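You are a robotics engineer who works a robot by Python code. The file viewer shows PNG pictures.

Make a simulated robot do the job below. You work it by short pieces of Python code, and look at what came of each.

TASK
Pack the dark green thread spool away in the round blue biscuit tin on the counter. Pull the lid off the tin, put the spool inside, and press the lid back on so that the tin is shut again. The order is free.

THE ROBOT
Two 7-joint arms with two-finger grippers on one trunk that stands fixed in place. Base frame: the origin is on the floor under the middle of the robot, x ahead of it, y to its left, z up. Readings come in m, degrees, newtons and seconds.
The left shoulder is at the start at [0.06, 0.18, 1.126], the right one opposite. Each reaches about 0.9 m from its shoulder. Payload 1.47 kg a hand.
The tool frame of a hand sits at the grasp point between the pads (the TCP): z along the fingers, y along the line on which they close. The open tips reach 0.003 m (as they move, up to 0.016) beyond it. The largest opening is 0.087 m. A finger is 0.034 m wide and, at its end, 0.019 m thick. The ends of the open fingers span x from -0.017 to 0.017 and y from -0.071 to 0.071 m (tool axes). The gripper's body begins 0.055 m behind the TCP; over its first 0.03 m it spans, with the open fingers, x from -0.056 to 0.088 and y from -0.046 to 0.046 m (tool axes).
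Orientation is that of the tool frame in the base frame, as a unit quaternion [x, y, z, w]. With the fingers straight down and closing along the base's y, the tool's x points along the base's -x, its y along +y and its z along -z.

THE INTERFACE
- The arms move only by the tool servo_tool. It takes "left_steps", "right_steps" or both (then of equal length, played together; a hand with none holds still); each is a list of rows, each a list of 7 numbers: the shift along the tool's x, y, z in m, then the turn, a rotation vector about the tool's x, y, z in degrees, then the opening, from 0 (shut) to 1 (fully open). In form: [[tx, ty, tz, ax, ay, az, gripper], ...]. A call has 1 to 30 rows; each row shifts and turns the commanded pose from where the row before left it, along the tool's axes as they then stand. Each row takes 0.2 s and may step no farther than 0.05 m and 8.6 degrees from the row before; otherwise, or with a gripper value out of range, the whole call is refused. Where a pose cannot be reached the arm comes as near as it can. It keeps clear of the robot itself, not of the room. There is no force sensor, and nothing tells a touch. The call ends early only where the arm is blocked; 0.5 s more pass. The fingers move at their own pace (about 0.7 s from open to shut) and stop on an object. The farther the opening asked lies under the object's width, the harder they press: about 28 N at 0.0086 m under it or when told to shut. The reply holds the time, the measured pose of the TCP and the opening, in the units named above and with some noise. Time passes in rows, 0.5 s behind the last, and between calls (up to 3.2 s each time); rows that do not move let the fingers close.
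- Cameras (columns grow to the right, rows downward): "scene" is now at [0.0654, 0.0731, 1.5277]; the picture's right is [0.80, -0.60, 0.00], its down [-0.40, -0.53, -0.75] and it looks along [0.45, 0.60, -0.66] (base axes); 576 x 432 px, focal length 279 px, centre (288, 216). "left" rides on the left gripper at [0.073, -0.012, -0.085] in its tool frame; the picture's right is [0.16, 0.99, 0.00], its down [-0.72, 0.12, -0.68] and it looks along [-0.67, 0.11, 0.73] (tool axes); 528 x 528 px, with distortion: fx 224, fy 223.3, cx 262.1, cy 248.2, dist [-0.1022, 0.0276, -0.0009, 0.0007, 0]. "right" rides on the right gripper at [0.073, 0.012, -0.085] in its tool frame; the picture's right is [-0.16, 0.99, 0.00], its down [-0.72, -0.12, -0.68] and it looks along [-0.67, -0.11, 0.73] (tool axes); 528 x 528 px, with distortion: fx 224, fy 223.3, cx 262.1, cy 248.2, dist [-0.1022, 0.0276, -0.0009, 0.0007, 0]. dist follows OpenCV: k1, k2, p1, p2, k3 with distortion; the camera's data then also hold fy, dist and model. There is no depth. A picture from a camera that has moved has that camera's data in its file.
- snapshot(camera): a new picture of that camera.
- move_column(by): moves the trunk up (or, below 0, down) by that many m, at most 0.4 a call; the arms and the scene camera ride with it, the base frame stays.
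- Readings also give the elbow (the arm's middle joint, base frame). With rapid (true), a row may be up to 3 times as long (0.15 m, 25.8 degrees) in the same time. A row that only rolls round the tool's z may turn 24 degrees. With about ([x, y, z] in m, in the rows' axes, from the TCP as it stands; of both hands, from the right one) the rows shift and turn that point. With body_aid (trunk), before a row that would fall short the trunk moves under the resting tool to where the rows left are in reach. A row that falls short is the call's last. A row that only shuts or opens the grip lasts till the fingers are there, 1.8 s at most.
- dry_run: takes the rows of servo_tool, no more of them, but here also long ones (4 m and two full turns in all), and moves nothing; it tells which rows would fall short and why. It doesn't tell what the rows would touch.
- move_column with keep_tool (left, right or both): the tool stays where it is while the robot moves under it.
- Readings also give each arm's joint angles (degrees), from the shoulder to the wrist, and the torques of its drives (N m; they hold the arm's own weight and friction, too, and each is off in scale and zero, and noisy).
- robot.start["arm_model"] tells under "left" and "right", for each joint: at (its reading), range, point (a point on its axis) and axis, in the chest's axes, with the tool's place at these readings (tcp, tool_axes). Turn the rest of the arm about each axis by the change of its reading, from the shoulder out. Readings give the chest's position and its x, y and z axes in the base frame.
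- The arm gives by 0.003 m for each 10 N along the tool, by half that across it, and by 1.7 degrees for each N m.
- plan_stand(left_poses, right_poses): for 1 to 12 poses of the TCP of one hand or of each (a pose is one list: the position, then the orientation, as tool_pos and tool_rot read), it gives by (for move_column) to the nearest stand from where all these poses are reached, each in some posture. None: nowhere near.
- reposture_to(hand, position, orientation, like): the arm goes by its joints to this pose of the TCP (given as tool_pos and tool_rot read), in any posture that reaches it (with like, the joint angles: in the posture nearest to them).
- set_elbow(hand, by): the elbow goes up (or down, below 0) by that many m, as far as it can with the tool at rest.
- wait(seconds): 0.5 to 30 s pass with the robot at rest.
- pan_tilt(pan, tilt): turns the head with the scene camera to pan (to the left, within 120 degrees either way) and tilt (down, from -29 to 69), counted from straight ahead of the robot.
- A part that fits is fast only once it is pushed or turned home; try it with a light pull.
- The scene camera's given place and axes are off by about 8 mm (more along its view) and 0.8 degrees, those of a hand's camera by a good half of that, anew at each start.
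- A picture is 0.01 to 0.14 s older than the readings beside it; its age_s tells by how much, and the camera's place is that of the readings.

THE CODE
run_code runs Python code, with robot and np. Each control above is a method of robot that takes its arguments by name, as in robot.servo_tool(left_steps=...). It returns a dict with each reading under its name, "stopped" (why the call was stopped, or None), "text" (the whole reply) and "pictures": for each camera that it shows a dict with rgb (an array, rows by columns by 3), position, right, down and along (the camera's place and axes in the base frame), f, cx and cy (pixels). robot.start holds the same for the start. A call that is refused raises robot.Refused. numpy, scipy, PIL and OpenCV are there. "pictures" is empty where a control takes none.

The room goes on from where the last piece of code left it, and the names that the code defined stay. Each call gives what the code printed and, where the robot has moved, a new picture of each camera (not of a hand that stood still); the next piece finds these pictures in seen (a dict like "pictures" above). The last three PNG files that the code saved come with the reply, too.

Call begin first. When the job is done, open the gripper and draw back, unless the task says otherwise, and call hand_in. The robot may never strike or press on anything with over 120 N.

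Request:
begin()

```text
The code runs in /workdir/runs/start0.
clock: 0.0
left_tool_pos: [0.4474, 0.4628, 1.1991]
left_tool_rot: [0.0, 1.0, 0.0, -0.001]
left_finger_gap: 0.0871
left_joint angles: [21.8, 7.9, -3.1, 90.3, -18.5, 74.0, -20.9]
left_joint torques: [-3.98, -11.1, 3.4, -7.79, -0.19, 0.23, -0.01]
left_elbow: [0.1381, 0.3356, 1.4498]
right_tool_pos: [0.4656, 0.0137, 1.1893]
right_tool_rot: [0.0, 1.0, 0.0, 0.0]
right_finger_gap: 0.0868
right_joint angles: [-37.7, 23.7, -5.2, 97.9, -15.6, 70.2, 39.6]
right_joint torques: [-4.51, -10.58, 3.02, -7.75, 0.19, -0.07, -0.03]
right_elbow: [0.2086, -0.1876, 1.4614]
trunk travel left (down, up): [-0.125, 0.105]
chest position: [0.03, -0.0006, 1.1253]
chest axes: [[1.0, -0.0004, 0.0], [0.0004, 1.0, 0.0], [0.0, 0.0, 1.0]]
head pan, tilt: [52.9, 41.6]
at 0 s; pictures: scene, right, left
```

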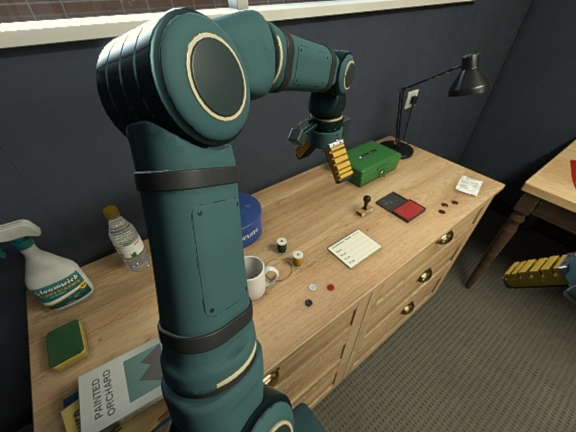

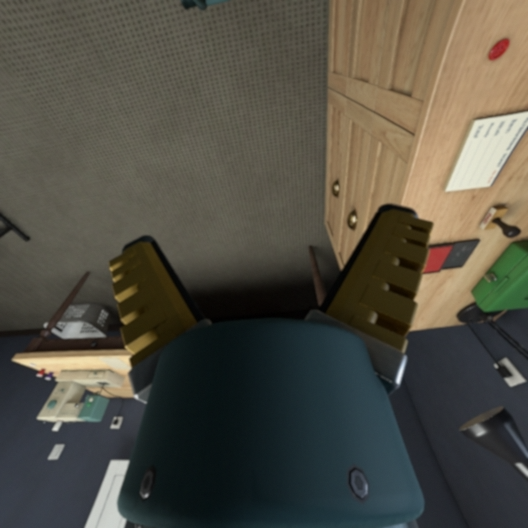

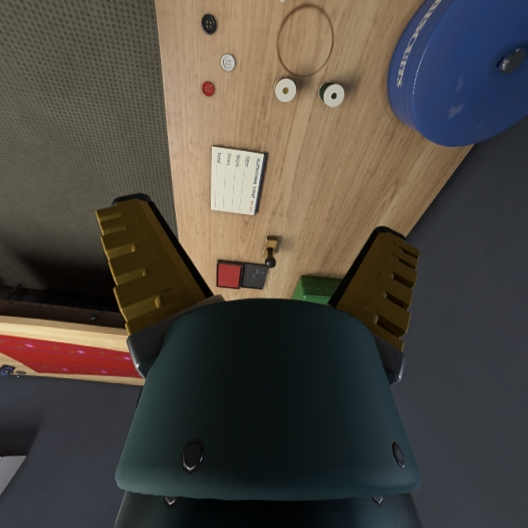

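```python
import json
from PIL import Image
s=robot.start
print(s.keys())
for k,p in s['pictures'].items():
    print(k,{a:(b if a!='rgb' else b.shape) for a,b in p.items()})
print(s['arm_model'])
def up(img,box,sc,name):
    im=Image.fromarray(img).crop(box); im=im.resize((im.width*sc,im.height*sc),Image.LANCZOS); im.save(name)
up(s['pictures']['left']['rgb'],(180,0,528,200),3,'a.png')
up(s['pictures']['scene']['rgb'],(200,160,400,320),5,'b.png')
```

```text
dict_keys(['stopped', 'text', 'clock', 'left_tool_pos', 'left_tool_rot', 'left_finger_gap', 'left_joint angles', 'left_joint torques', 'left_elbow', 'right_tool_pos', 'right_tool_rot', 'right_finger_gap', 'right_joint angles', 'right_joint torques', 'right_elbow', 'trunk travel left (down, up)', 'chest position', 'chest axes', 'head pan, tilt', 'pictures', 'arm_model'])
scene {'position': array([0.0654, 0.0731, 1.5277]), 'right': array([ 0.7968, -0.6042,  0.    ]), 'down': array([-0.4009, -0.5288, -0.7481]), 'along': array([ 0.452 ,  0.5961, -0.6636]), 'f': 278.7, 'cx': 288.0, 'cy': 216.0, 'age_s': 0.046, 'rgb': (432, 576, 3)}
right {'position': array([0.3923, 0.0254, 1.2752]), 'right': array([1.600e-01, 9.871e-01, 7.000e-04]), 'down': array([ 0.7231, -0.1177,  0.6806]), 'along': array([ 0.6719, -0.1083, -0.7326]), 'f': 224.0, 'cx': 262.1, 'cy': 248.2, 'fy': 223.3, 'dist': array([-0.1022,  0.0276, -0.0009,  0.0007,  0.    ]), 'model': 'radial', 'age_s': 0.039, 'rgb': (528, 528, 3)}
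left {'position': array([0.3744, 0.4512, 1.2815]), 'right': array([-1.581e-01,  9.874e-01, -4.000e-04]), 'down': array([0.7229, 0.1161, 0.6811]), 'along': array([ 0.6725,  0.1074, -0.7323]), 'f': 224.0, 'cx': 262.1, 'cy': 248.2, 'fy': 223.3, 'dist': array([-0.1022,  0.0276, -0.0009,  0.0007,  0.    ]), 'model': 'radial', 'age_s': 0.04, 'rgb': (528, 528, 3)}
{'left': {'at': [21.76, 7.89, -3.07, 90.26, -18.46, 73.99, -20.88], 'range': [[-129.0, 129.0], [-84.0, 118.0], [-147.0, 147.0], [2.0, 147.0], [-164.0, 164.0], [-115.0, 115.0], [-172.0, 172.0]], 'point': [[0.03, 0.1229, -0.1556], [0.03, 0.1797, 0.0], [0.0439, 0.222, 0.0997], [0.1101, 0.3336, 0.3222], [0.2117, 0.3851, 0.3267], [0.4169, 0.4633, 0.2637], [0.4169, 0.4633, 0.1937]], 'axis': [[0.0, 0.3429, 0.9394], [-0.3707, 0.8724, -0.3185], [-0.1275, -0.3875, -0.913], [-0.4194, 0.8552, -0.3044], [-0.8982, -0.3424, 0.2757], [-0.3562, 0.9344, 0.0], [-0.0001, 0.0, 1.0]], 'slides': [False, False, False, False, False, False, False], 'tcp': [0.4169, 0.4633, 0.0713], 'tool_axes': [[-1.0, 0.0003, -0.0001], [0.0003, 1.0, 0.0], [0.0001, 0.0, -1.0]]}, 'right': {'at': [-37.69, 23.69, -5.23, 97.94, -15.61, 70.24, 39.55], 'range': [[-129.0, 129.0], [-84.0, 118.0], [-147.0, 147.0], [2.0, 147.0], [-164.0, 164.0], [-115.0, 115.0], [-172.0, 172.0]], 'point': [[0.03, -0.1229, -0.1556], [0.03, -0.1797, 0.0], [0.0647, -0.1888, 0.1031], [0.1749, -0.1877, 0.3359], [0.2688, -0.1233, 0.3336], [0.4347, 0.0135, 0.2564], [0.4347, 0.0135, 0.1864]], 'axis': [[0.0, 0.3429, -0.9394], [-0.6114, 0.7434, 0.2714], [0.318, -0.0832, 0.9444], [-0.5428, 0.8007, 0.2533], [0.7259, 0.599, -0.338], [-0.6365, 0.7713, 0.0], [0.0, 0.0, -1.0]], 'slides': [False, False, False, False, False, False, False], 'tcp': [0.4347, 0.0135, 0.064], 'tool_axes': [[-1.0, 0.0005, 0.0],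 [0.0005, 1.0, 0.0], [0.0, 0.0, -1.0]]}}
at 0 s; pictures: a.png, b.png
```

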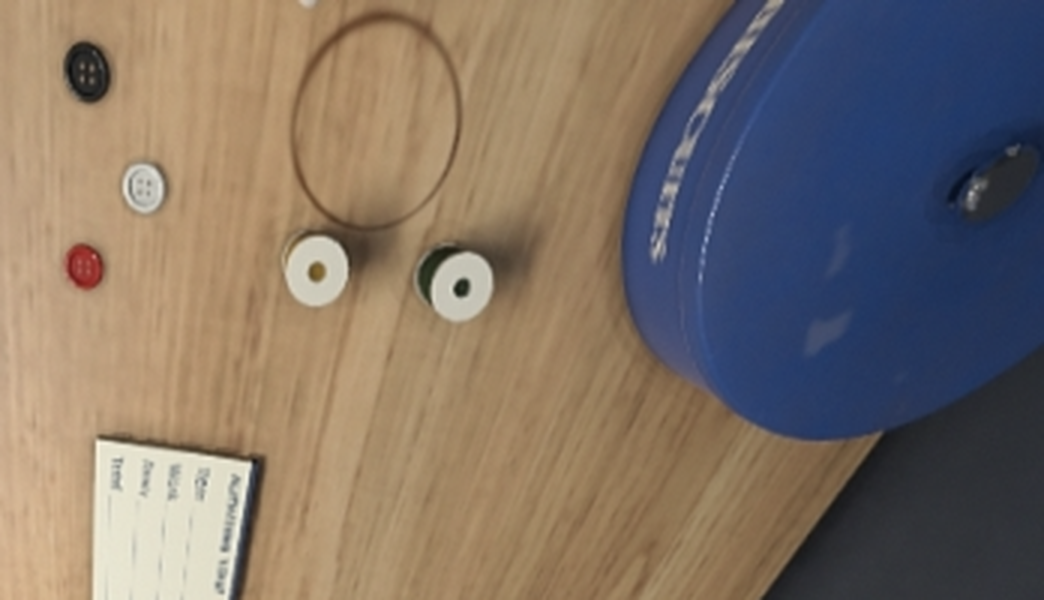

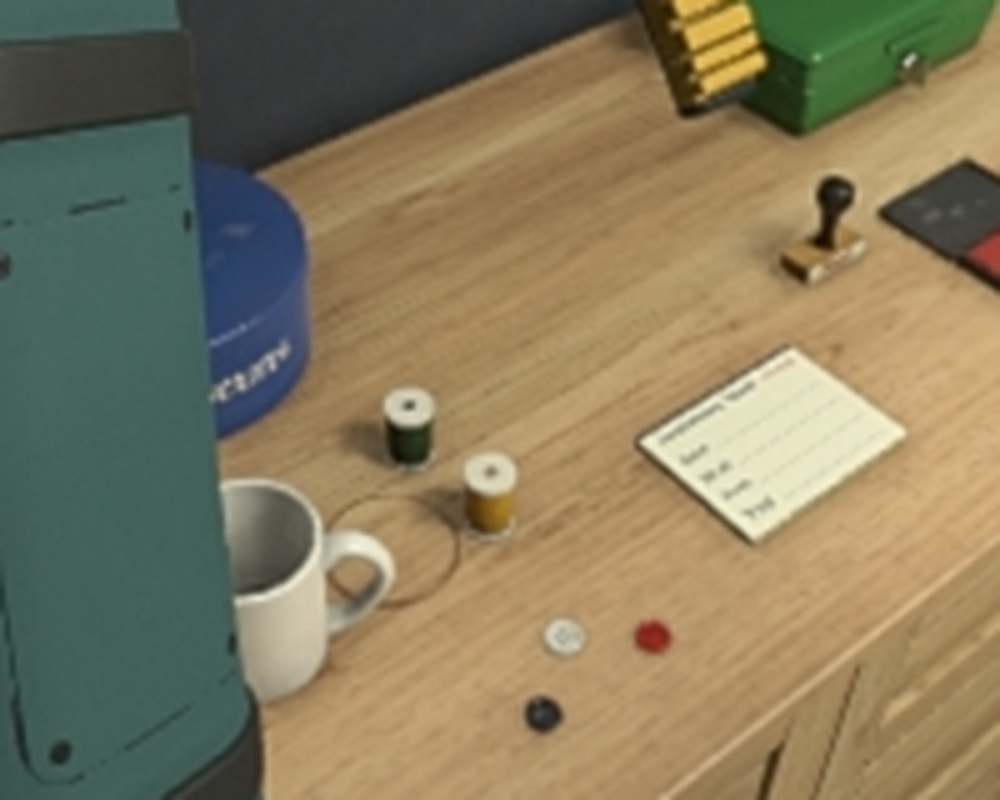

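```python
import cv2
from scipy.spatial.transform import Rotation as Rot
def Kmat(p): return np.array([[p['f'],0,p['cx']],[0,p.get('fy',p['f']),p['cy']],[0,0,1.]])
def Rcam(p):
    R=np.array([p['right'],p['down'],p['along']]).T
    u,_,vt=np.linalg.svd(R); return u@vt
def ray(p,u,v):
    d=p.get('dist',np.zeros(5))
    xy=cv2.undistortPointsIter(np.array([[[u,v]]],float),Kmat(p),np.array(d,float),None,None,(cv2.TERM_CRITERIA_COUNT|cv2.TERM_CRITERIA_EPS,100,1e-9))[0,0]
    r=Rcam(p)@np.array([xy[0],xy[1],1]); return np.array(p['position']),r/np.linalg.norm(r)
def proj(p,X):
    X=np.atleast_2d(np.array(X,float)); Y=(X-p['position'])@Rcam(p)
    uv,_=cv2.projectPoints(Y,np.zeros(3),np.zeros(3),Kmat(p),np.array(p.get('dist',np.zeros(5)),float))
    return uv[:,0,:]
def tri(obs):
    A=np.zeros((3,3));b=np.zeros(3);rs=[]
    for p,u,v in obs:
        o,r=ray(p,u,v);M=np.eye(3)-np.outer(r,r);A+=M;b+=M@o;rs.append((o,M))
    X=np.linalg.solve(A,b); return X,[round(float(np.linalg.norm(M@(X-o))),4) for o,M in rs]
def onz(p,u,v,z):
    o,r=ray(p,u,v); return o+r*(z-o[2])/r[2]
np.set_printoptions(precision=4,suppress=True)
P0=s['pictures']
def S(x,y): return (P0['scene'],200+x/5-.4,160+y/5-.4)
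def L(x,y): return (P0['left'],180+x/3-.33,y/3-.33)
for n,a,b in [('green',(409,406),(461,287)),('yellow',(490,472),(316,271)),('red',(653,636),(85,266)),('white',(564,636),(144,187)),('black',(543,714),(87,72)),('card',(640,441),(256,460)),('card2',(755,541),(97,438))]:
    print(n,tri([S(*a),L(*b)]))
for z in [0.9,0.95,1.0]: print(z,onz(*L(1000,182),z))
```

```text
green (array([0.4067, 0.5606, 0.8982]), [0.0022, 0.0022])
yellow (array([0.4131, 0.4889, 0.8976]), [0.0025, 0.0025])
red (array([0.4353, 0.3686, 0.8505]), [0.0038, 0.0038])
white (array([0.3947, 0.3983, 0.8525]), [0.0033, 0.0033])
black (array([0.354 , 0.3684, 0.8512]), [0.0032, 0.0032])
card (array([0.526 , 0.4777, 0.8571]), [0.0046, 0.0046])
card2 (array([0.528 , 0.3783, 0.8539]), [0.0042, 0.0042])
0.9 [0.3228 0.7907 0.9   ]
0.95 [0.3295 0.7462 0.95  ]
1.0 [0.3363 0.7017 1.    ]
at 0 s; pictures: none, as the robot has not moved
```

```python
st=dict(s); G={'left':1.0,'right':1.0}
def upd(r):
    global st
    st.update({k:v for k,v in r.items() if k not in('pictures',)})
    return r
def pose(h='left'): return np.array(st[h+'_tool_pos']),Rot.from_quat(st[h+'_tool_rot'])
def rows_to(p0,R0,p1,R1,g,step=0.03,astep=6,n=None):
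    p1=np.array(p1,float); rv=(R0.inv()*R1).as_rotvec()
    if n is None: n=max(1,int(np.ceil(np.linalg.norm(p1-p0)/step)),int(np.ceil(np.degrees(np.linalg.norm(rv))/astep)))
    rows=[];R=R0
    for i in range(n):
        d=R.inv().apply((p1-p0)/n); rows.append([*map(float,d),*map(float,np.degrees(rv/n)),float(g)]); R=R*Rot.from_rotvec(rv/n)
    return rows
def rep(h='left'):
    p,R=pose(h); print(h,'t',st['clock'],'pos',p,'z',R.as_matrix()[:,2],'y',R.as_matrix()[:,1],'gap',st[h+'_finger_gap'],'stop',st['stopped']); print('  q',st[h+'_joint angles'],'tau',st[h+'_joint torques'],'elb',st[h+'_elbow'])
def move(p1,R1=None,g=None,h='left',step=0.03,astep=6,n=None,dry=False,**kw):
    p0,R0=pose(h)
    if R1 is None: R1=R0
    if g is None: g=G[h]
    rows=rows_to(p0,R0,p1,R1,g,step,astep,n)
    if dry:
        r=robot.dry_run(**{h+'_steps':rows}); print(r['text']); return r
    G[h]=g
    for i in range(0,len(rows),30):
        r=upd(robot.servo_tool(**{h+'_steps':rows[i:i+30]},**kw))
        if r['stopped']: print(r['text']); break
    rep(h); return r
Rd=Rot.from_quat([0,1,0,0])
def Rdown(yaw=0,pitch=0):
    # yaw about base z; pitch>0 tilts the fingers back toward the camera side
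    return Rot.from_euler('z',yaw,degrees=True)*Rot.from_euler('y',pitch,degrees=True)*Rd
def snap(c):
    r=upd(robot.snapshot(camera=c)); return r['pictures'][c]
move([0.30,0.62,1.16],Rdown(45),dry=True)
r=move([0.30,0.62,1.16],Rdown(45))
print(r['text'])
```

```text
every row is in reach
left t 2.1 pos [0.2978 0.6228 1.1577] z [-0.0011 -0.0026 -1.    ] y [-0.7075  0.7068 -0.0011] gap 0.0871 stop None
  q [38.1, 6.5, -18.7, 89.4, -9.5, 68.0, -9.1] tau [-3.14, -12.0, 1.89, -7.59, -0.23, 0.18, 0.02] elb [0.1142, 0.3572, 1.4378]
clock: 2.1
left_tool_pos: [0.2978, 0.6228, 1.1577]
left_tool_rot: [-0.383, 0.924, -0.001, -0.001]
left_finger_gap: 0.0871
left_joint angles: [38.1, 6.5, -18.7, 89.4, -9.5, 68.0, -9.1]
left_joint torques: [-3.14, -12.0, 1.89, -7.59, -0.23, 0.18, 0.02]
left_elbow: [0.1142, 0.3572, 1.4378]
right_tool_pos: [0.4654, 0.0139, 1.1894]
right_tool_rot: [0.0, 1.0, 0.0, 0.0]
right_finger_gap: 0.0868
right_joint angles: [-37.7, 23.7, -5.2, 98.0, -15.6, 70.2, 39.6]
right_joint torques: [-4.34, -10.63, 2.8, -7.89, 0.13, -0.04, 0.0]
right_elbow: [0.2086, -0.1876, 1.4614]
left joints allow a turn about the tool's z of: [160.0, -180.0]
trunk travel left (down, up): [-0.125, 0.105]
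chest position: [0.0299, -0.0005, 1.1253]
chest axes: [[1.0, 0.0, 0.0001], [0.0, 1.0, -0.0001], [-0.0001, 0.0001, 1.0]]
head pan, tilt: [52.9, 41.6]
at 2 s; pictures: scene, left
```

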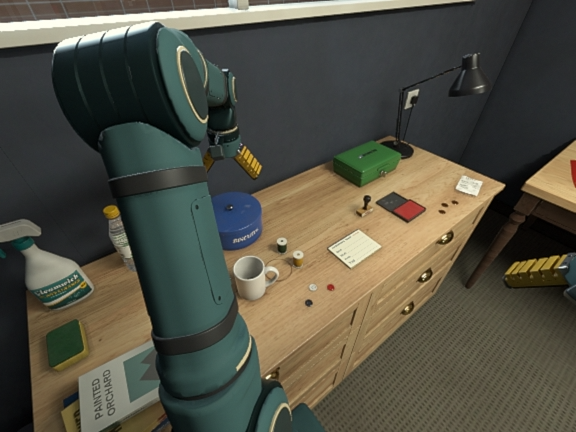

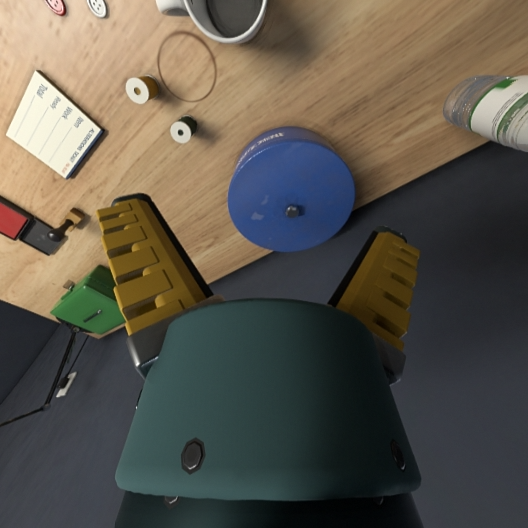

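```python
P1=dict(seen)
up(P1['left']['rgb'],(160,90,380,270),5,'a.png')
up(P1['scene']['rgb'],(200,170,320,310),7,'b.png')
```

```text
at 2 s; pictures: a.png, b.png
```

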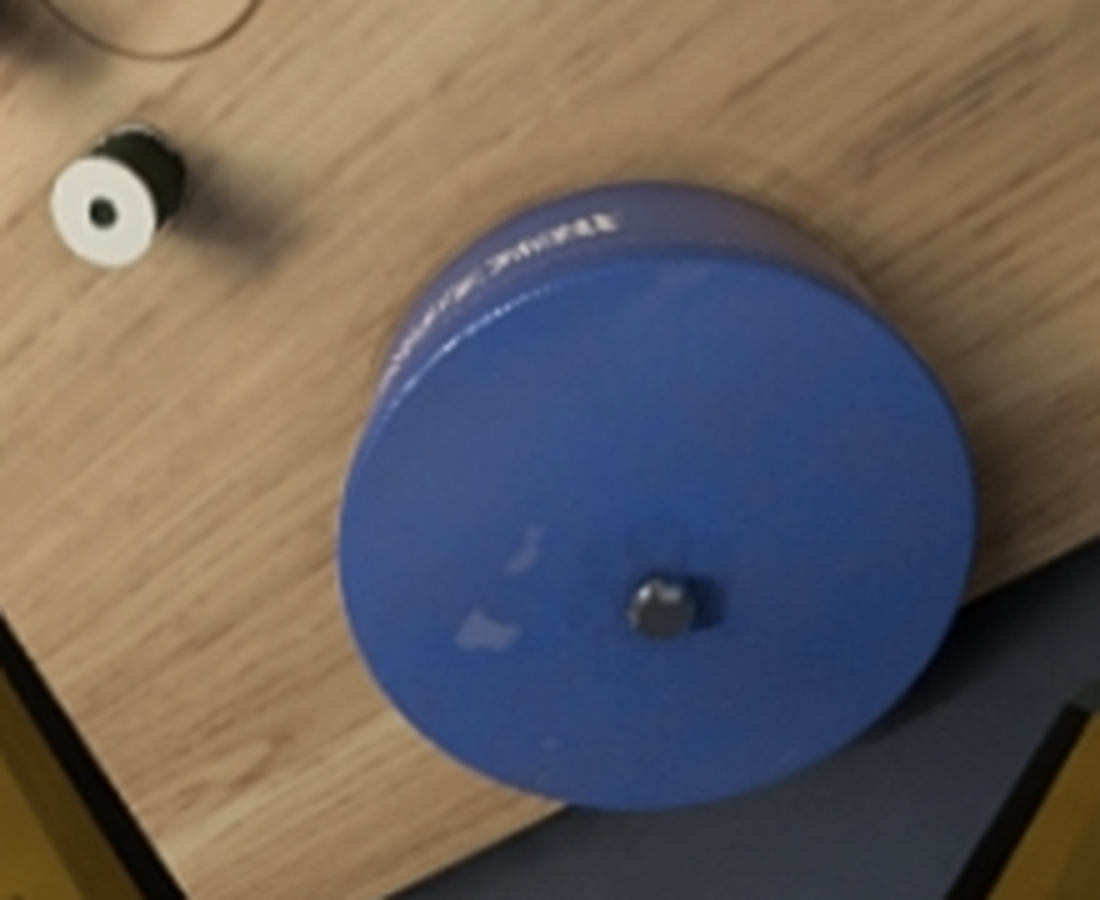

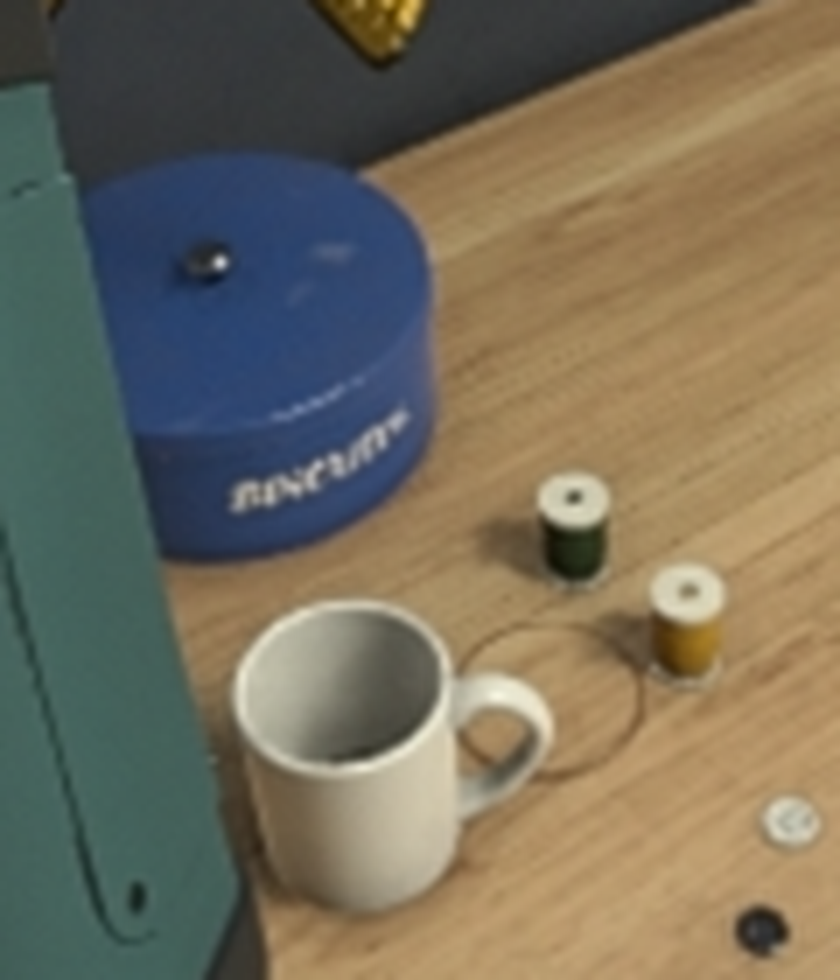

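```python
def L1(x,y): return (P1['left'],160+x/5-.4,90+y/5-.4)
def S1(x,y): return (P1['scene'],200+x/7-.43,170+y/7-.43)
print('green',tri([L(461,287),L1(103,213)]),tri([L(461,287),L1(103,213),S1(574,497)]))
print('knob',tri([L(1000,182),L1(661,609)]),tri([L(1000,182),L1(661,609),S1(208,257)]))
print('spot',tri([L(827,333),L1(485,632)]),tri([L(827,333),L1(485,632),S1(333,252)]))
def circfit(pts):
    pts=np.array(pts)[:,:2];A=np.c_[2*pts,np.ones(len(pts))];c=np.linalg.lstsq(A,(pts**2).sum(1),rcond=None)[0]
    r=np.sqrt(c[2]+c[0]**2+c[1]**2);return c[:2],r,np.linalg.norm(pts-c[:2],axis=1)-r
for z in [0.93,0.94,0.95]:
    print(z,circfit([onz(*L1(*a),z) for a in [(339,550),(400,715),(640,809),(880,690),(976,515),(870,310),(650,253),(450,345)]]))
for z in [0.85,0.855,0.86]:
    print(z,circfit([onz(*L1(*a),z) for a in [(400,335),(500,222),(640,181),(780,213),(860,285)]]))
print('mug',tri([S1(345,685),(P1['left'],228,5)]))
print('wall',onz(*L1(400,895),.853),onz(*L1(1095,540),.853),onz(P1['left'],500,150,.853))
r=move([0.31,0.66,1.05],Rdown(45))
```

```text
green (array([0.4059, 0.5646, 0.891 ]), [0.0004, 0.0004]) (array([0.4072, 0.5636, 0.8936]), [0.0018, 0.0024, 0.0039])
knob (array([0.3298, 0.745 , 0.9516]), [0.0002, 0.0002]) (array([0.3308, 0.7417, 0.9549]), [0.0006, 0.0022, 0.0027])
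spot (array([0.3853, 0.7283, 0.9374]), [0.0002, 0.0002]) (array([0.3861, 0.7259, 0.94  ]), [0.0009, 0.0022, 0.003])
0.93 (array([0.3319, 0.7467]), np.float64(0.10140469006552667), array([-0.0005,  0.0012,  0.0022, -0.0051,  0.0023,  0.0014,  0.0008,
       -0.0025]))
0.94 (array([0.3294, 0.7408]), np.float64(0.09816285214783264), array([-0.0005,  0.0011,  0.0021, -0.0049,  0.0022,  0.0014,  0.0008,
       -0.0024]))
0.95 (array([0.327, 0.735]), np.float64(0.09492101423013477), array([-0.0005,  0.0011,  0.002 , -0.0048,  0.0021,  0.0013,  0.0007,
       -0.0023]))
0.85 (array([0.3286, 0.744 ]), np.float64(0.09748380420225279), array([-0.0002,  0.0005, -0.0003, -0.0002,  0.0002]))
0.855 (array([0.3277, 0.7417]), np.float64(0.09624292074753547), array([-0.0002,  0.0005, -0.0003, -0.0002,  0.0002]))
0.86 (array([0.3268, 0.7394]), np.float64(0.09500203729282661), array([-0.0002,  0.0005, -0.0003, -0.0002,  0.0002]))
mug (array([0.2615, 0.5097, 0.9289]), [0.0025, 0.0025])
wall [0.5553 0.8794 0.853 ] [0.1947 0.8796 0.853 ] [-0.0225  0.9105  0.853 ]
left t 3.4 pos [0.3139 0.6579 1.0478] z [ 0.0037  0.0015 -1.    ] y [-0.7075  0.7068 -0.0015] gap 0.0871 stop None
  q [43.2, 18.9, -19.7, 89.0, -4.0, 55.4, -14.3] tau [-3.29, -14.73, 0.45, -7.39, -0.19, 0.14, -0.02] elb [0.1582, 0.3976, 1.3999]
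at 3 s; pictures: scene, left
```

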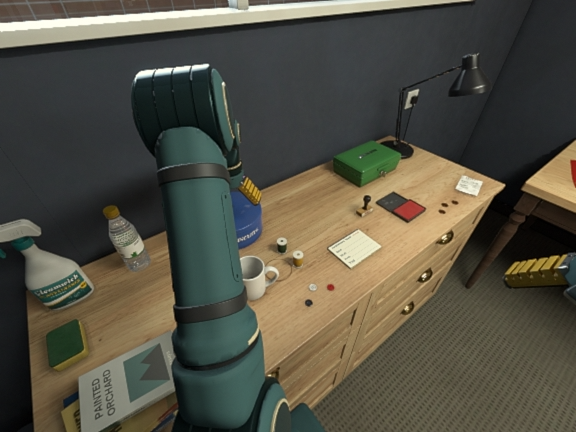

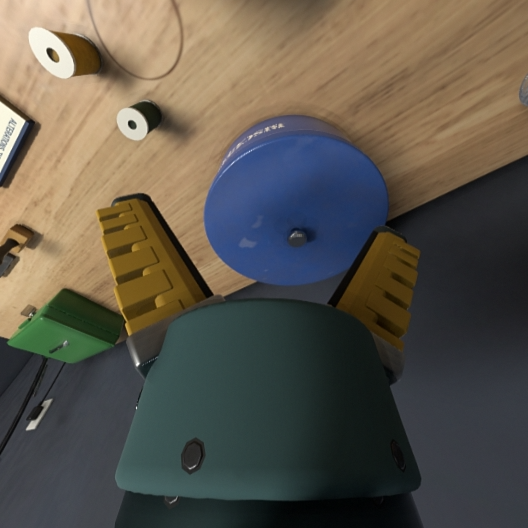

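```python
P2=dict(seen)
up(P2['left']['rgb'],(270,210,330,260),16,'a.png')
up(P2['left']['rgb'],(100,90,400,300),4,'b.png')
for i in range(4):
    r=upd(robot.wait(seconds=0.5)); rep()
print(P2['left']['position'])
```

```text
left t 3.9 pos [0.3138 0.6575 1.048 ] z [ 0.0037  0.0015 -1.    ] y [-0.7075  0.7068 -0.0015] gap 0.0871 stop None
  q [43.1, 18.9, -19.7, 89.1, -4.0, 55.3, -14.3] tau [-3.38, -14.6, 0.35, -7.3, -0.19, 0.2, 0.01] elb [0.1582, 0.3976, 1.3999]
left t 4.4 pos [0.3139 0.6577 1.0479] z [ 0.0037  0.0015 -1.    ] y [-0.7075  0.7068 -0.0015] gap 0.0871 stop None
  q [43.1, 18.8, -19.7, 89.1, -4.0, 55.3, -14.3] tau [-3.21, -14.42, 0.43, -7.44, -0.17, 0.24, 0.0] elb [0.1582, 0.3976, 1.3999]
left t 4.9 pos [0.3139 0.6577 1.0478] z [ 0.0037  0.0015 -1.    ] y [-0.7075  0.7068 -0.0015] gap 0.0871 stop None
  q [43.1, 18.8, -19.7, 89.1, -4.0, 55.3, -14.3] tau [-3.37, -14.38, 0.48, -7.37, -0.16, 0.22, -0.01] elb [0.1582, 0.3976, 1.3999]
left t 5.4 pos [0.3139 0.6577 1.0478] z [ 0.0037  0.0015 -1.    ] y [-0.7075  0.7068 -0.0015] gap 0.0871 stop None
  q [43.1, 18.8, -19.7, 89.1, -4.0, 55.3, -14.3] tau [-3.22, -14.32, 0.33, -7.38, -0.19, 0.22, -0.01] elb [0.1582, 0.3976, 1.3999]
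[0.2692 0.5971 1.1337]
at 5 s; pictures: scene, a.png, b.png
```

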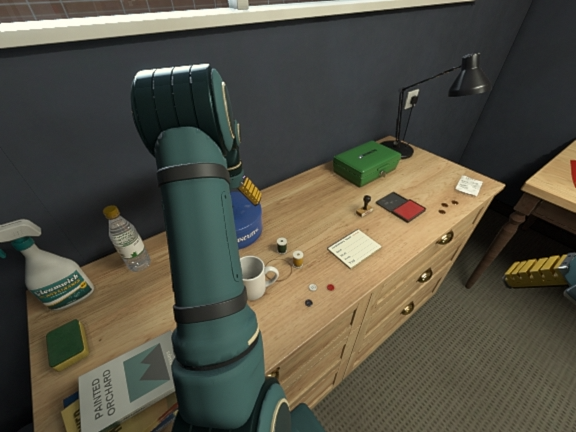

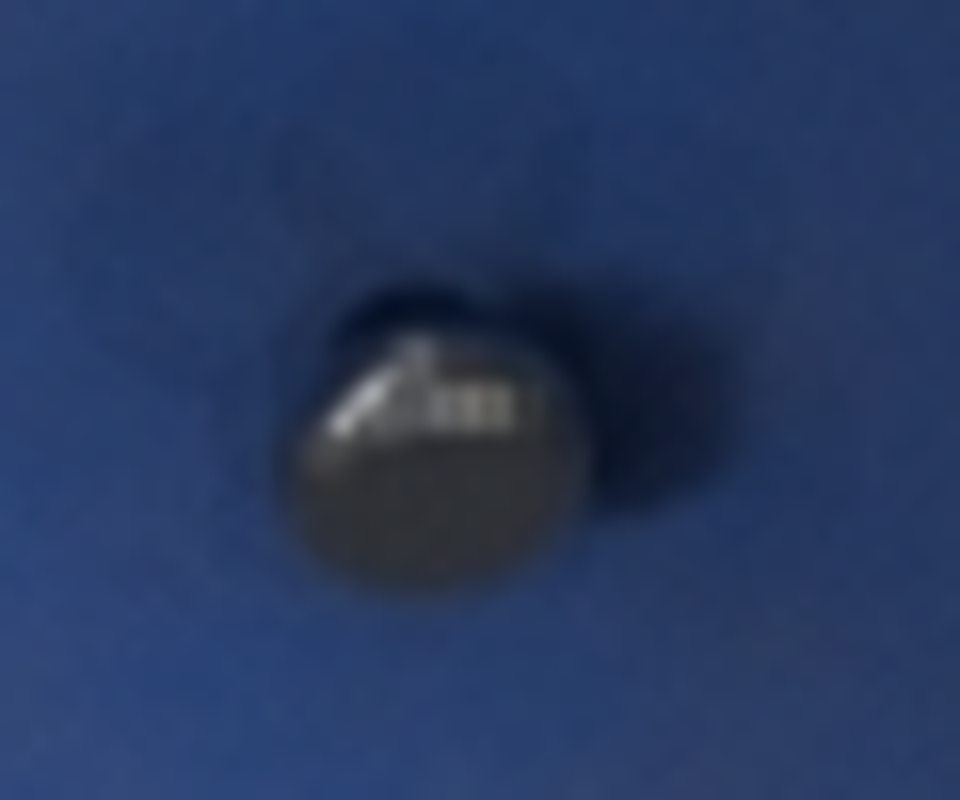

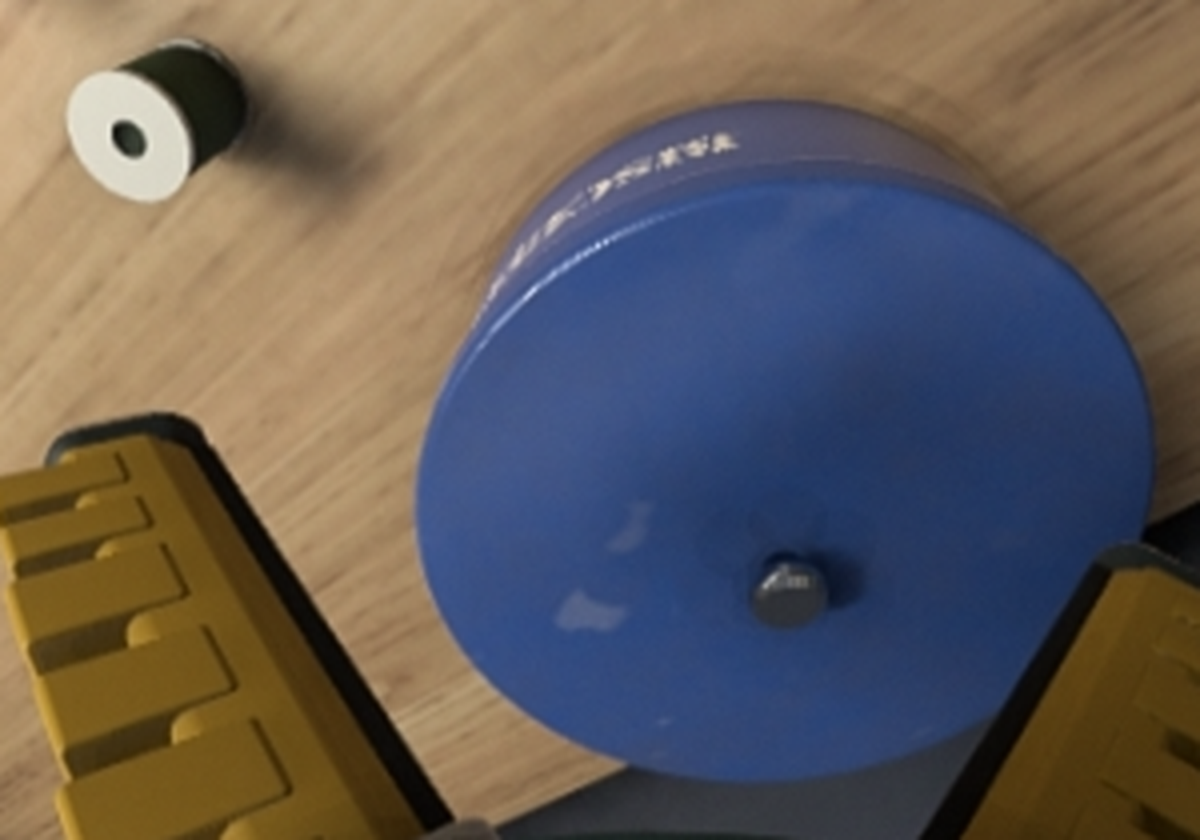

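```python
print('bottle',onz(P0['scene'],137,263,.85),'sponge',onz(P0['scene'],85,345,.87),'books',onz(P0['scene'],160,338,.89),'stamp',onz(P0['scene'],365,212,.85),'box',onz(P0['scene'],360,186,.85),onz(P0['scene'],335,174,.85))
V=[]  # views: (picture, tool pos, tool rot)
V.append((P0['left'],np.array(s['left_tool_pos']),Rot.from_quat(s['left_tool_rot'])))
V.append((P1['left'],np.array([0.2978,0.6228,1.1577]),Rot.from_quat([-0.383, 0.924, -0.001, -0.001])))
def view(name=None):
    p=snap('left'); V.append((p,*pose()))
    if name: Image.fromarray(p['rgb']).resize((1056,1056),Image.LANCZOS).save(name)
    return p
view()
move([0.37,0.66,1.05],Rdown(90),step=0.02); view('a.png')
move([0.40,0.66,1.05],Rdown(135),step=0.02); view('b.png')
move([0.33,0.68,1.05],Rdown(0),step=0.02,astep=8); view('c.png')
```

```text
bottle [0.0248 0.789  0.85  ] sponge [-0.1391  0.5885  0.87  ] books [0.0078 0.4863 0.89  ] stamp [0.7691 0.5265 0.85  ] box [0.8802 0.6507 0.85  ] [0.8611 0.7791 0.85  ]
left t 7.5 pos [0.3697 0.6599 1.0526] z [-0.0028  0.     -1.    ] y [-1.      0.0028  0.0028] gap 0.0871 stop None
  q [34.1, 25.3, -27.4, 80.3, 0.7, 59.8, 32.1] tau [-3.78, -15.48, -0.37, -7.43, -0.22, 0.14, -0.06] elb [0.2031, 0.3988, 1.3812]
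left t 9.5 pos [0.3988 0.6592 1.0507] z [ 0.0008  0.0018 -1.    ] y [-0.7043 -0.7099 -0.0018] gap 0.0871 stop None
  q [27.2, 30.1, -36.4, 75.9, 7.3, 61.9, 75.6] tau [-3.96, -15.01, -1.73, -7.87, -0.1, 0.25, 0.01] elb [0.237, 0.3914, 1.3694]
left t 13.2 pos [0.3305 0.6817 1.0515] z [ 0.006 -0.    -1.   ] y [0.002 1.    0.   ] gap 0.0871 stop None
  q [50.7, 22.6, -10.4, 81.0, -6.6, 59.4, -57.4] tau [-3.48, -16.22, 1.21, -7.33, -0.13, 0.17, 0.01] elb [0.164, 0.4222, 1.3795]
at 13 s; pictures: scene, left, a.png, b.png, c.png
```

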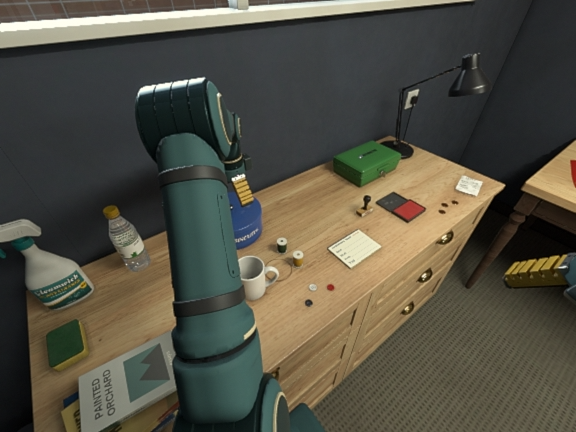

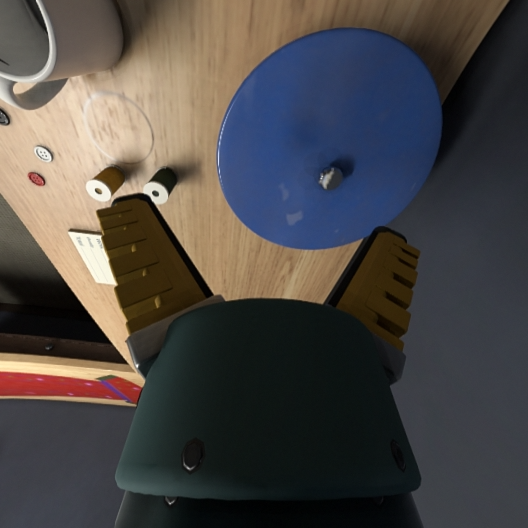

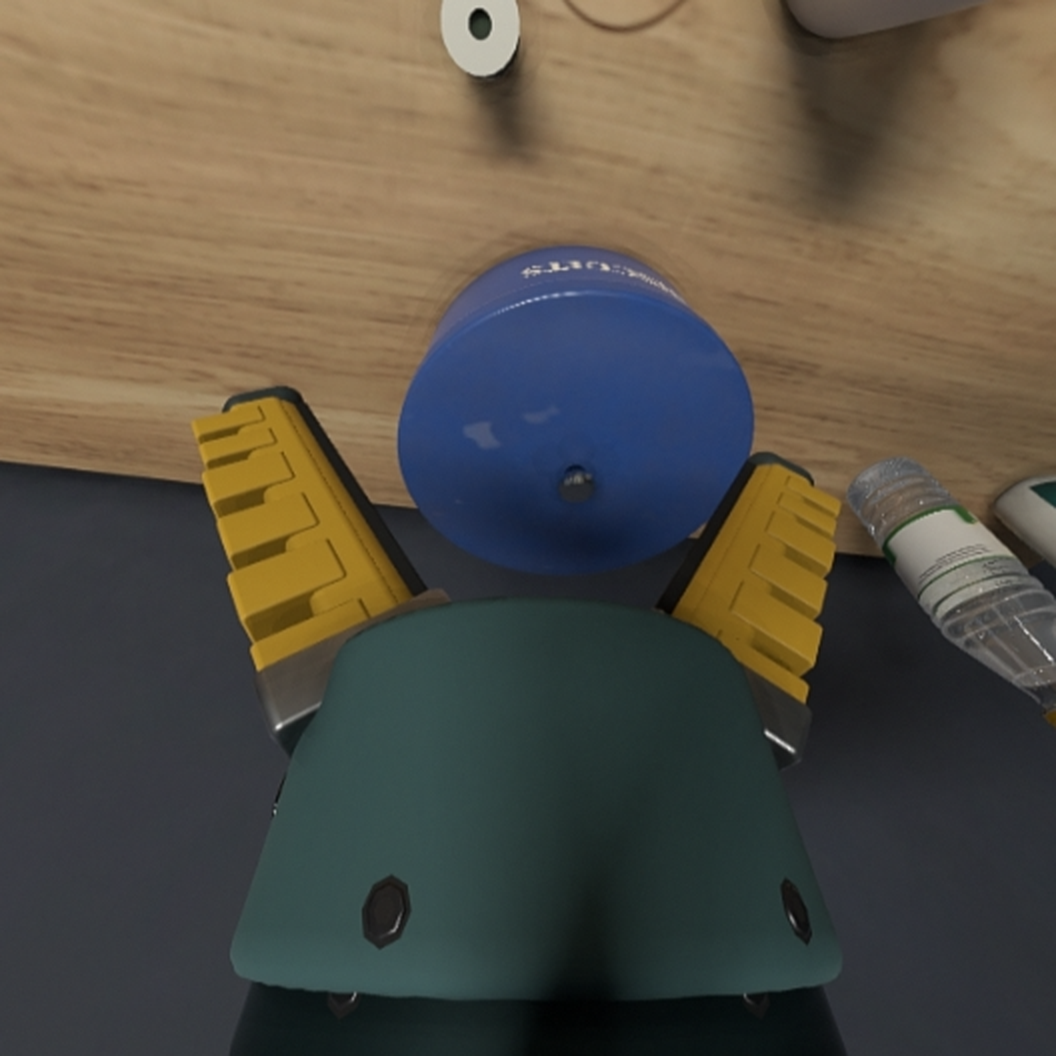

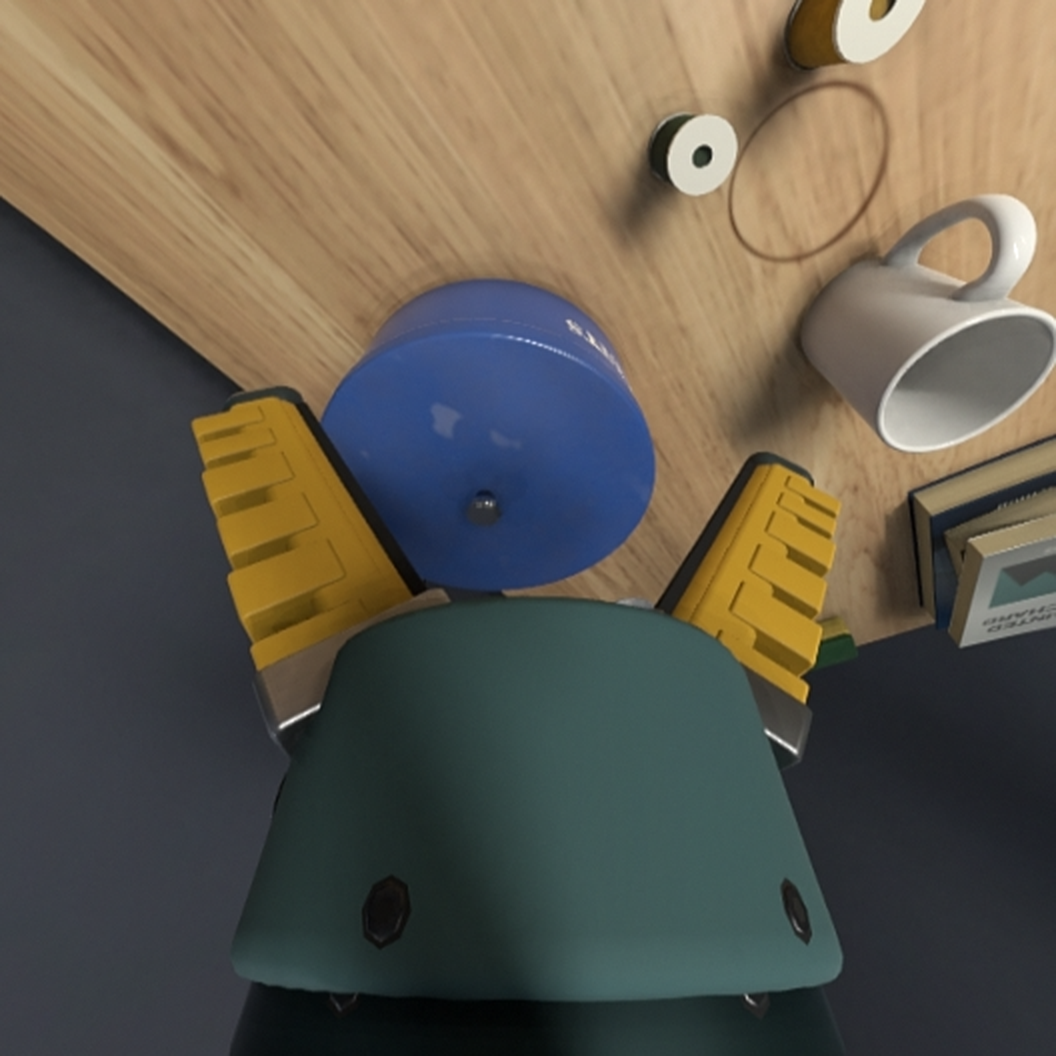

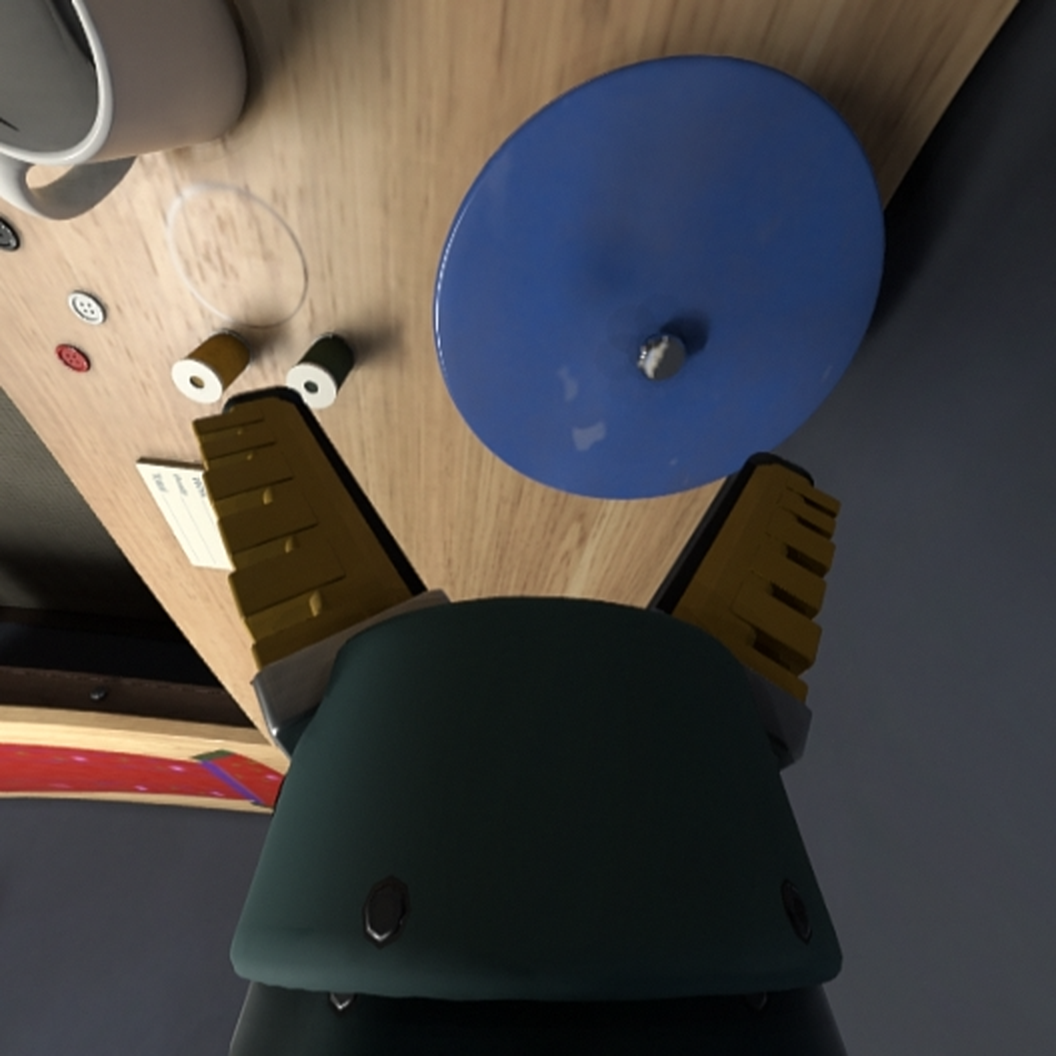

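```python
from scipy.optimize import least_squares
def h2(x,y): return (x/2-.25,y/2-.25)
obs={ 
 0:{'green':L(461,287)[1:],'yellow':L(316,271)[1:],'red':L(85,266)[1:],'white':L(144,187)[1:],'black':L(87,72)[1:],'spot':L(827,333)[1:],'card2':L(97,438)[1:],'knob':L(998,183)[1:]},
 1:{'green':L1(103,213)[1:],'spot':L1(485,632)[1:],'knob':L1(661,607)[1:],'yellow':(137,90),'card2':(37,70)},
 2:{'green':(100+128/4-.37,90+139/4-.37),'spot':(100+588/4-.37,90+612/4-.37),'knob':(270+435/16-.47,210+466/16-.47),'yellow':(52,54)},
 3:{'green':h2(480,24),'spot':h2(481,434),'knob':h2(576,484)},
 4:{'green':h2(702,156),'spot':h2(444,419),'knob':h2(484,508)},
 5:{'green':h2(311,387),'yellow':h2(197,381),'red':h2(73,358),'white':h2(87,307),'spot':h2(588,436),'knob':h2(661,357),'card2':h2(137,463)}}
def refine(img,u,v,rad):
    # centroid of the blob whose colour is that at (u,v)
    big=cv2.resize(img,None,fx=4,fy=4,interpolation=cv2.INTER_CUBIC).astype(float)
    U,W=int(round(u*4+1.5)),int(round(v*4+1.5)); r=int(rad*4)
    y0,x0=max(0,W-r),max(0,U-r)
    pa=big[y0:W+r+1,x0:U+r+1]; c=big[W-2:W+3,U-2:U+3].mean((0,1))
    d=np.linalg.norm(pa-c,axis=2); m=(d<0.5*np.percentile(d,80)).astype(np.uint8)
    n,lab=cv2.connectedComponents(m); m=lab==lab[W-y0,U-x0]
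    ys,xs=np.nonzero(m); return ((xs.mean()+x0-1.5)/4,(ys.mean()+y0-1.5)/4)
for i in obs:
    for n in ['green','yellow','spot']:
        if n in obs[i]:
            a=obs[i][n]; b=refine(V[i][0]['rgb'],*a,12 if n=='spot' else 7 if i!=3 else 10)
            print(i,n,np.array(a),np.array(b))
            if np.hypot(a[0]-b[0],a[1]-b[1])<1.5: obs[i][n]=b
def corr(p,x):
    q=dict(p);R=Rcam(p);q['position']=np.array(p['position'])+R@x[:3];R2=R@Rot.from_rotvec(x[3:6]).as_matrix()
    q['right'],q['down'],q['along']=R2.T;return q
names=sorted({n for o in obs.values() for n in o})
X0=np.array([tri([(V[i][0],*o[n]) for i,o in obs.items() if n in o])[0] for n in names])
def res(x):
    X=x[6:].reshape(-1,3);out=[]
    for i,o in obs.items():
        q=corr(V[i][0],x)
        for n,uv in o.items(): out+=list((proj(q,X[names.index(n)])[0]-uv)/(1.0 if n in('knob','card2') else 0.4))
    return np.r_[out,x[:3]/0.004,x[3:6]/np.radians(.45)]
sol=least_squares(res,np.r_[np.zeros(6),X0.ravel()],x_scale=1e-3,diff_step=None)
cov=np.linalg.inv(sol.jac.T@sol.jac);sd=np.sqrt(np.diag(cov))
print(sol.x[:3],np.degrees(sol.x[3:6]),sd[:3],np.degrees(sd[3:6]),np.sqrt(np.mean(sol.fun**2)))
for i,n in enumerate(names): print(n,X0[i],sol.x[6+3*i:9+3*i],sd[6+3*i:9+3*i])
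```

```text
0 green [333.3367  95.3367] [333.5042  95.5   ]
0 yellow [285.0033  90.0033] [285.1116  90.226 ]
0 spot [455.3367 110.67  ] [454.2795 110.6453]
1 green [180.2 132.2] [180.0345 132.1649]
1 yellow [137  90] [136.7078  90.7054]
1 spot [256.6 216. ] [256.397  216.1113]
2 green [131.63 124.38] [131.9215 124.6307]
2 yellow [52 54] [52.5651 54.895 ]
2 spot [246.63 242.63] [246.4695 243.2184]
3 green [239.75  11.75] [239.5318  11.5826]
3 spot [240.25 216.75] [240.2161 216.7334]
4 green [350.75  77.75] [350.7373  77.7169]
4 spot [221.75 209.25] [221.8114 209.063 ]
5 green [155.25 193.25] [155.0898 193.1431]
5 yellow [ 98.25 190.25] [ 97.9313 190.7718]
5 spot [293.75 217.75] [293.4686 217.5667]
[ 0.0003 -0.0001 -0.0003] [ 0.3708 -0.1674 -0.0616] [0.0006 0.0028 0.0029] [0.1221 0.1133 0.0765] 0.7798612500666291
black [0.3681 0.4288 1.1623] [ 0.2724  0.1228 -0.4309] [ 50236.9388 162394.9056 846325.5233]
card2 [0.5219 0.3818 0.8585] [0.5198 0.3798 0.8587] [0.002  0.0017 0.005 ]
green [0.4027 0.5634 0.9003] [0.4025 0.5616 0.8983] [0.0003 0.0004 0.004 ]
knob [0.3295 0.74   0.9562] [0.329  0.7398 0.9541] [0.0005 0.0008 0.0041]
red [0.4311 0.3713 0.8544] [0.4284 0.37   0.8547] [0.0007 0.0008 0.0041]
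spot [0.3832 0.7226 0.9443] [0.3832 0.7223 0.9416] [0.0003 0.0003 0.004 ]
white [0.3916 0.4003 0.8539] [0.3889 0.399  0.8543] [0.0006 0.0007 0.0041]
yellow [0.4106 0.4912 0.8974] [0.4087 0.4895 0.8988] [0.0005 0.0005 0.0041]
at 13 s; pictures: none, as the robot has not moved
```

```python
for o in obs.values(): o.pop('black',None)
move([0.39,0.55,1.04],Rdown(0,28),dry=True)
move([0.39,0.55,1.04],Rdown(0,28),step=0.02); view('a.png')
move([0.38,0.57,1.06],Rdown(80,0),step=0.02)
move([0.36,0.62,1.0],Rdown(90,-35),dry=True)
move([0.36,0.62,1.0],Rdown(90,-35),step=0.015); p=view('b.png')
u,v=proj(p,[0.329,0.74,0.93])[0]
up(p['rgb'],(int(u)-120,int(v)-60,int(u)+120,int(v)+90),5,'c.png');print(int(u)-120,int(v)-60)
```

```text
every row is in reach
left t 15.2 pos [0.3907 0.5494 1.0383] z [-0.4753 -0.001  -0.8798] y [ 0.0034  1.     -0.0029] gap 0.0871 stop None
  q [26.9, 29.0, -14.7, 84.9, -26.0, 79.0, -27.8] tau [-4.21, -14.93, 0.84, -7.02, -0.39, 0.86, -0.06] elb [0.2431, 0.3788, 1.374]
left t 18.6 pos [0.3792 0.5692 1.0604] z [ 0.0015  0.0013 -1.    ] y [-0.9858  0.1677 -0.0013] gap 0.0871 stop None
  q [24.0, 15.7, -26.1, 97.4, -7.9, 53.2, 36.0] tau [-3.94, -12.21, 1.02, -7.02, -0.19, 0.16, 0.0] elb [0.1712, 0.3594, 1.4229]
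every row is in reach
left t 20.5 pos [0.3598 0.6207 1.0006] z [ 0.0094  0.5743 -0.8186] y [-1.      0.0066 -0.0068] gap 0.0871 stop None
  q [-2.1, 28.8, -59.6, 113.6, -55.3, 13.5, 95.6] tau [-4.18, -9.25, -2.72, -6.44, -0.23, 0.35, -0.06] elb [0.2509, 0.3089, 1.4082]
162 146
at 20 s; pictures: scene, left, a.png, b.png, c.png
```

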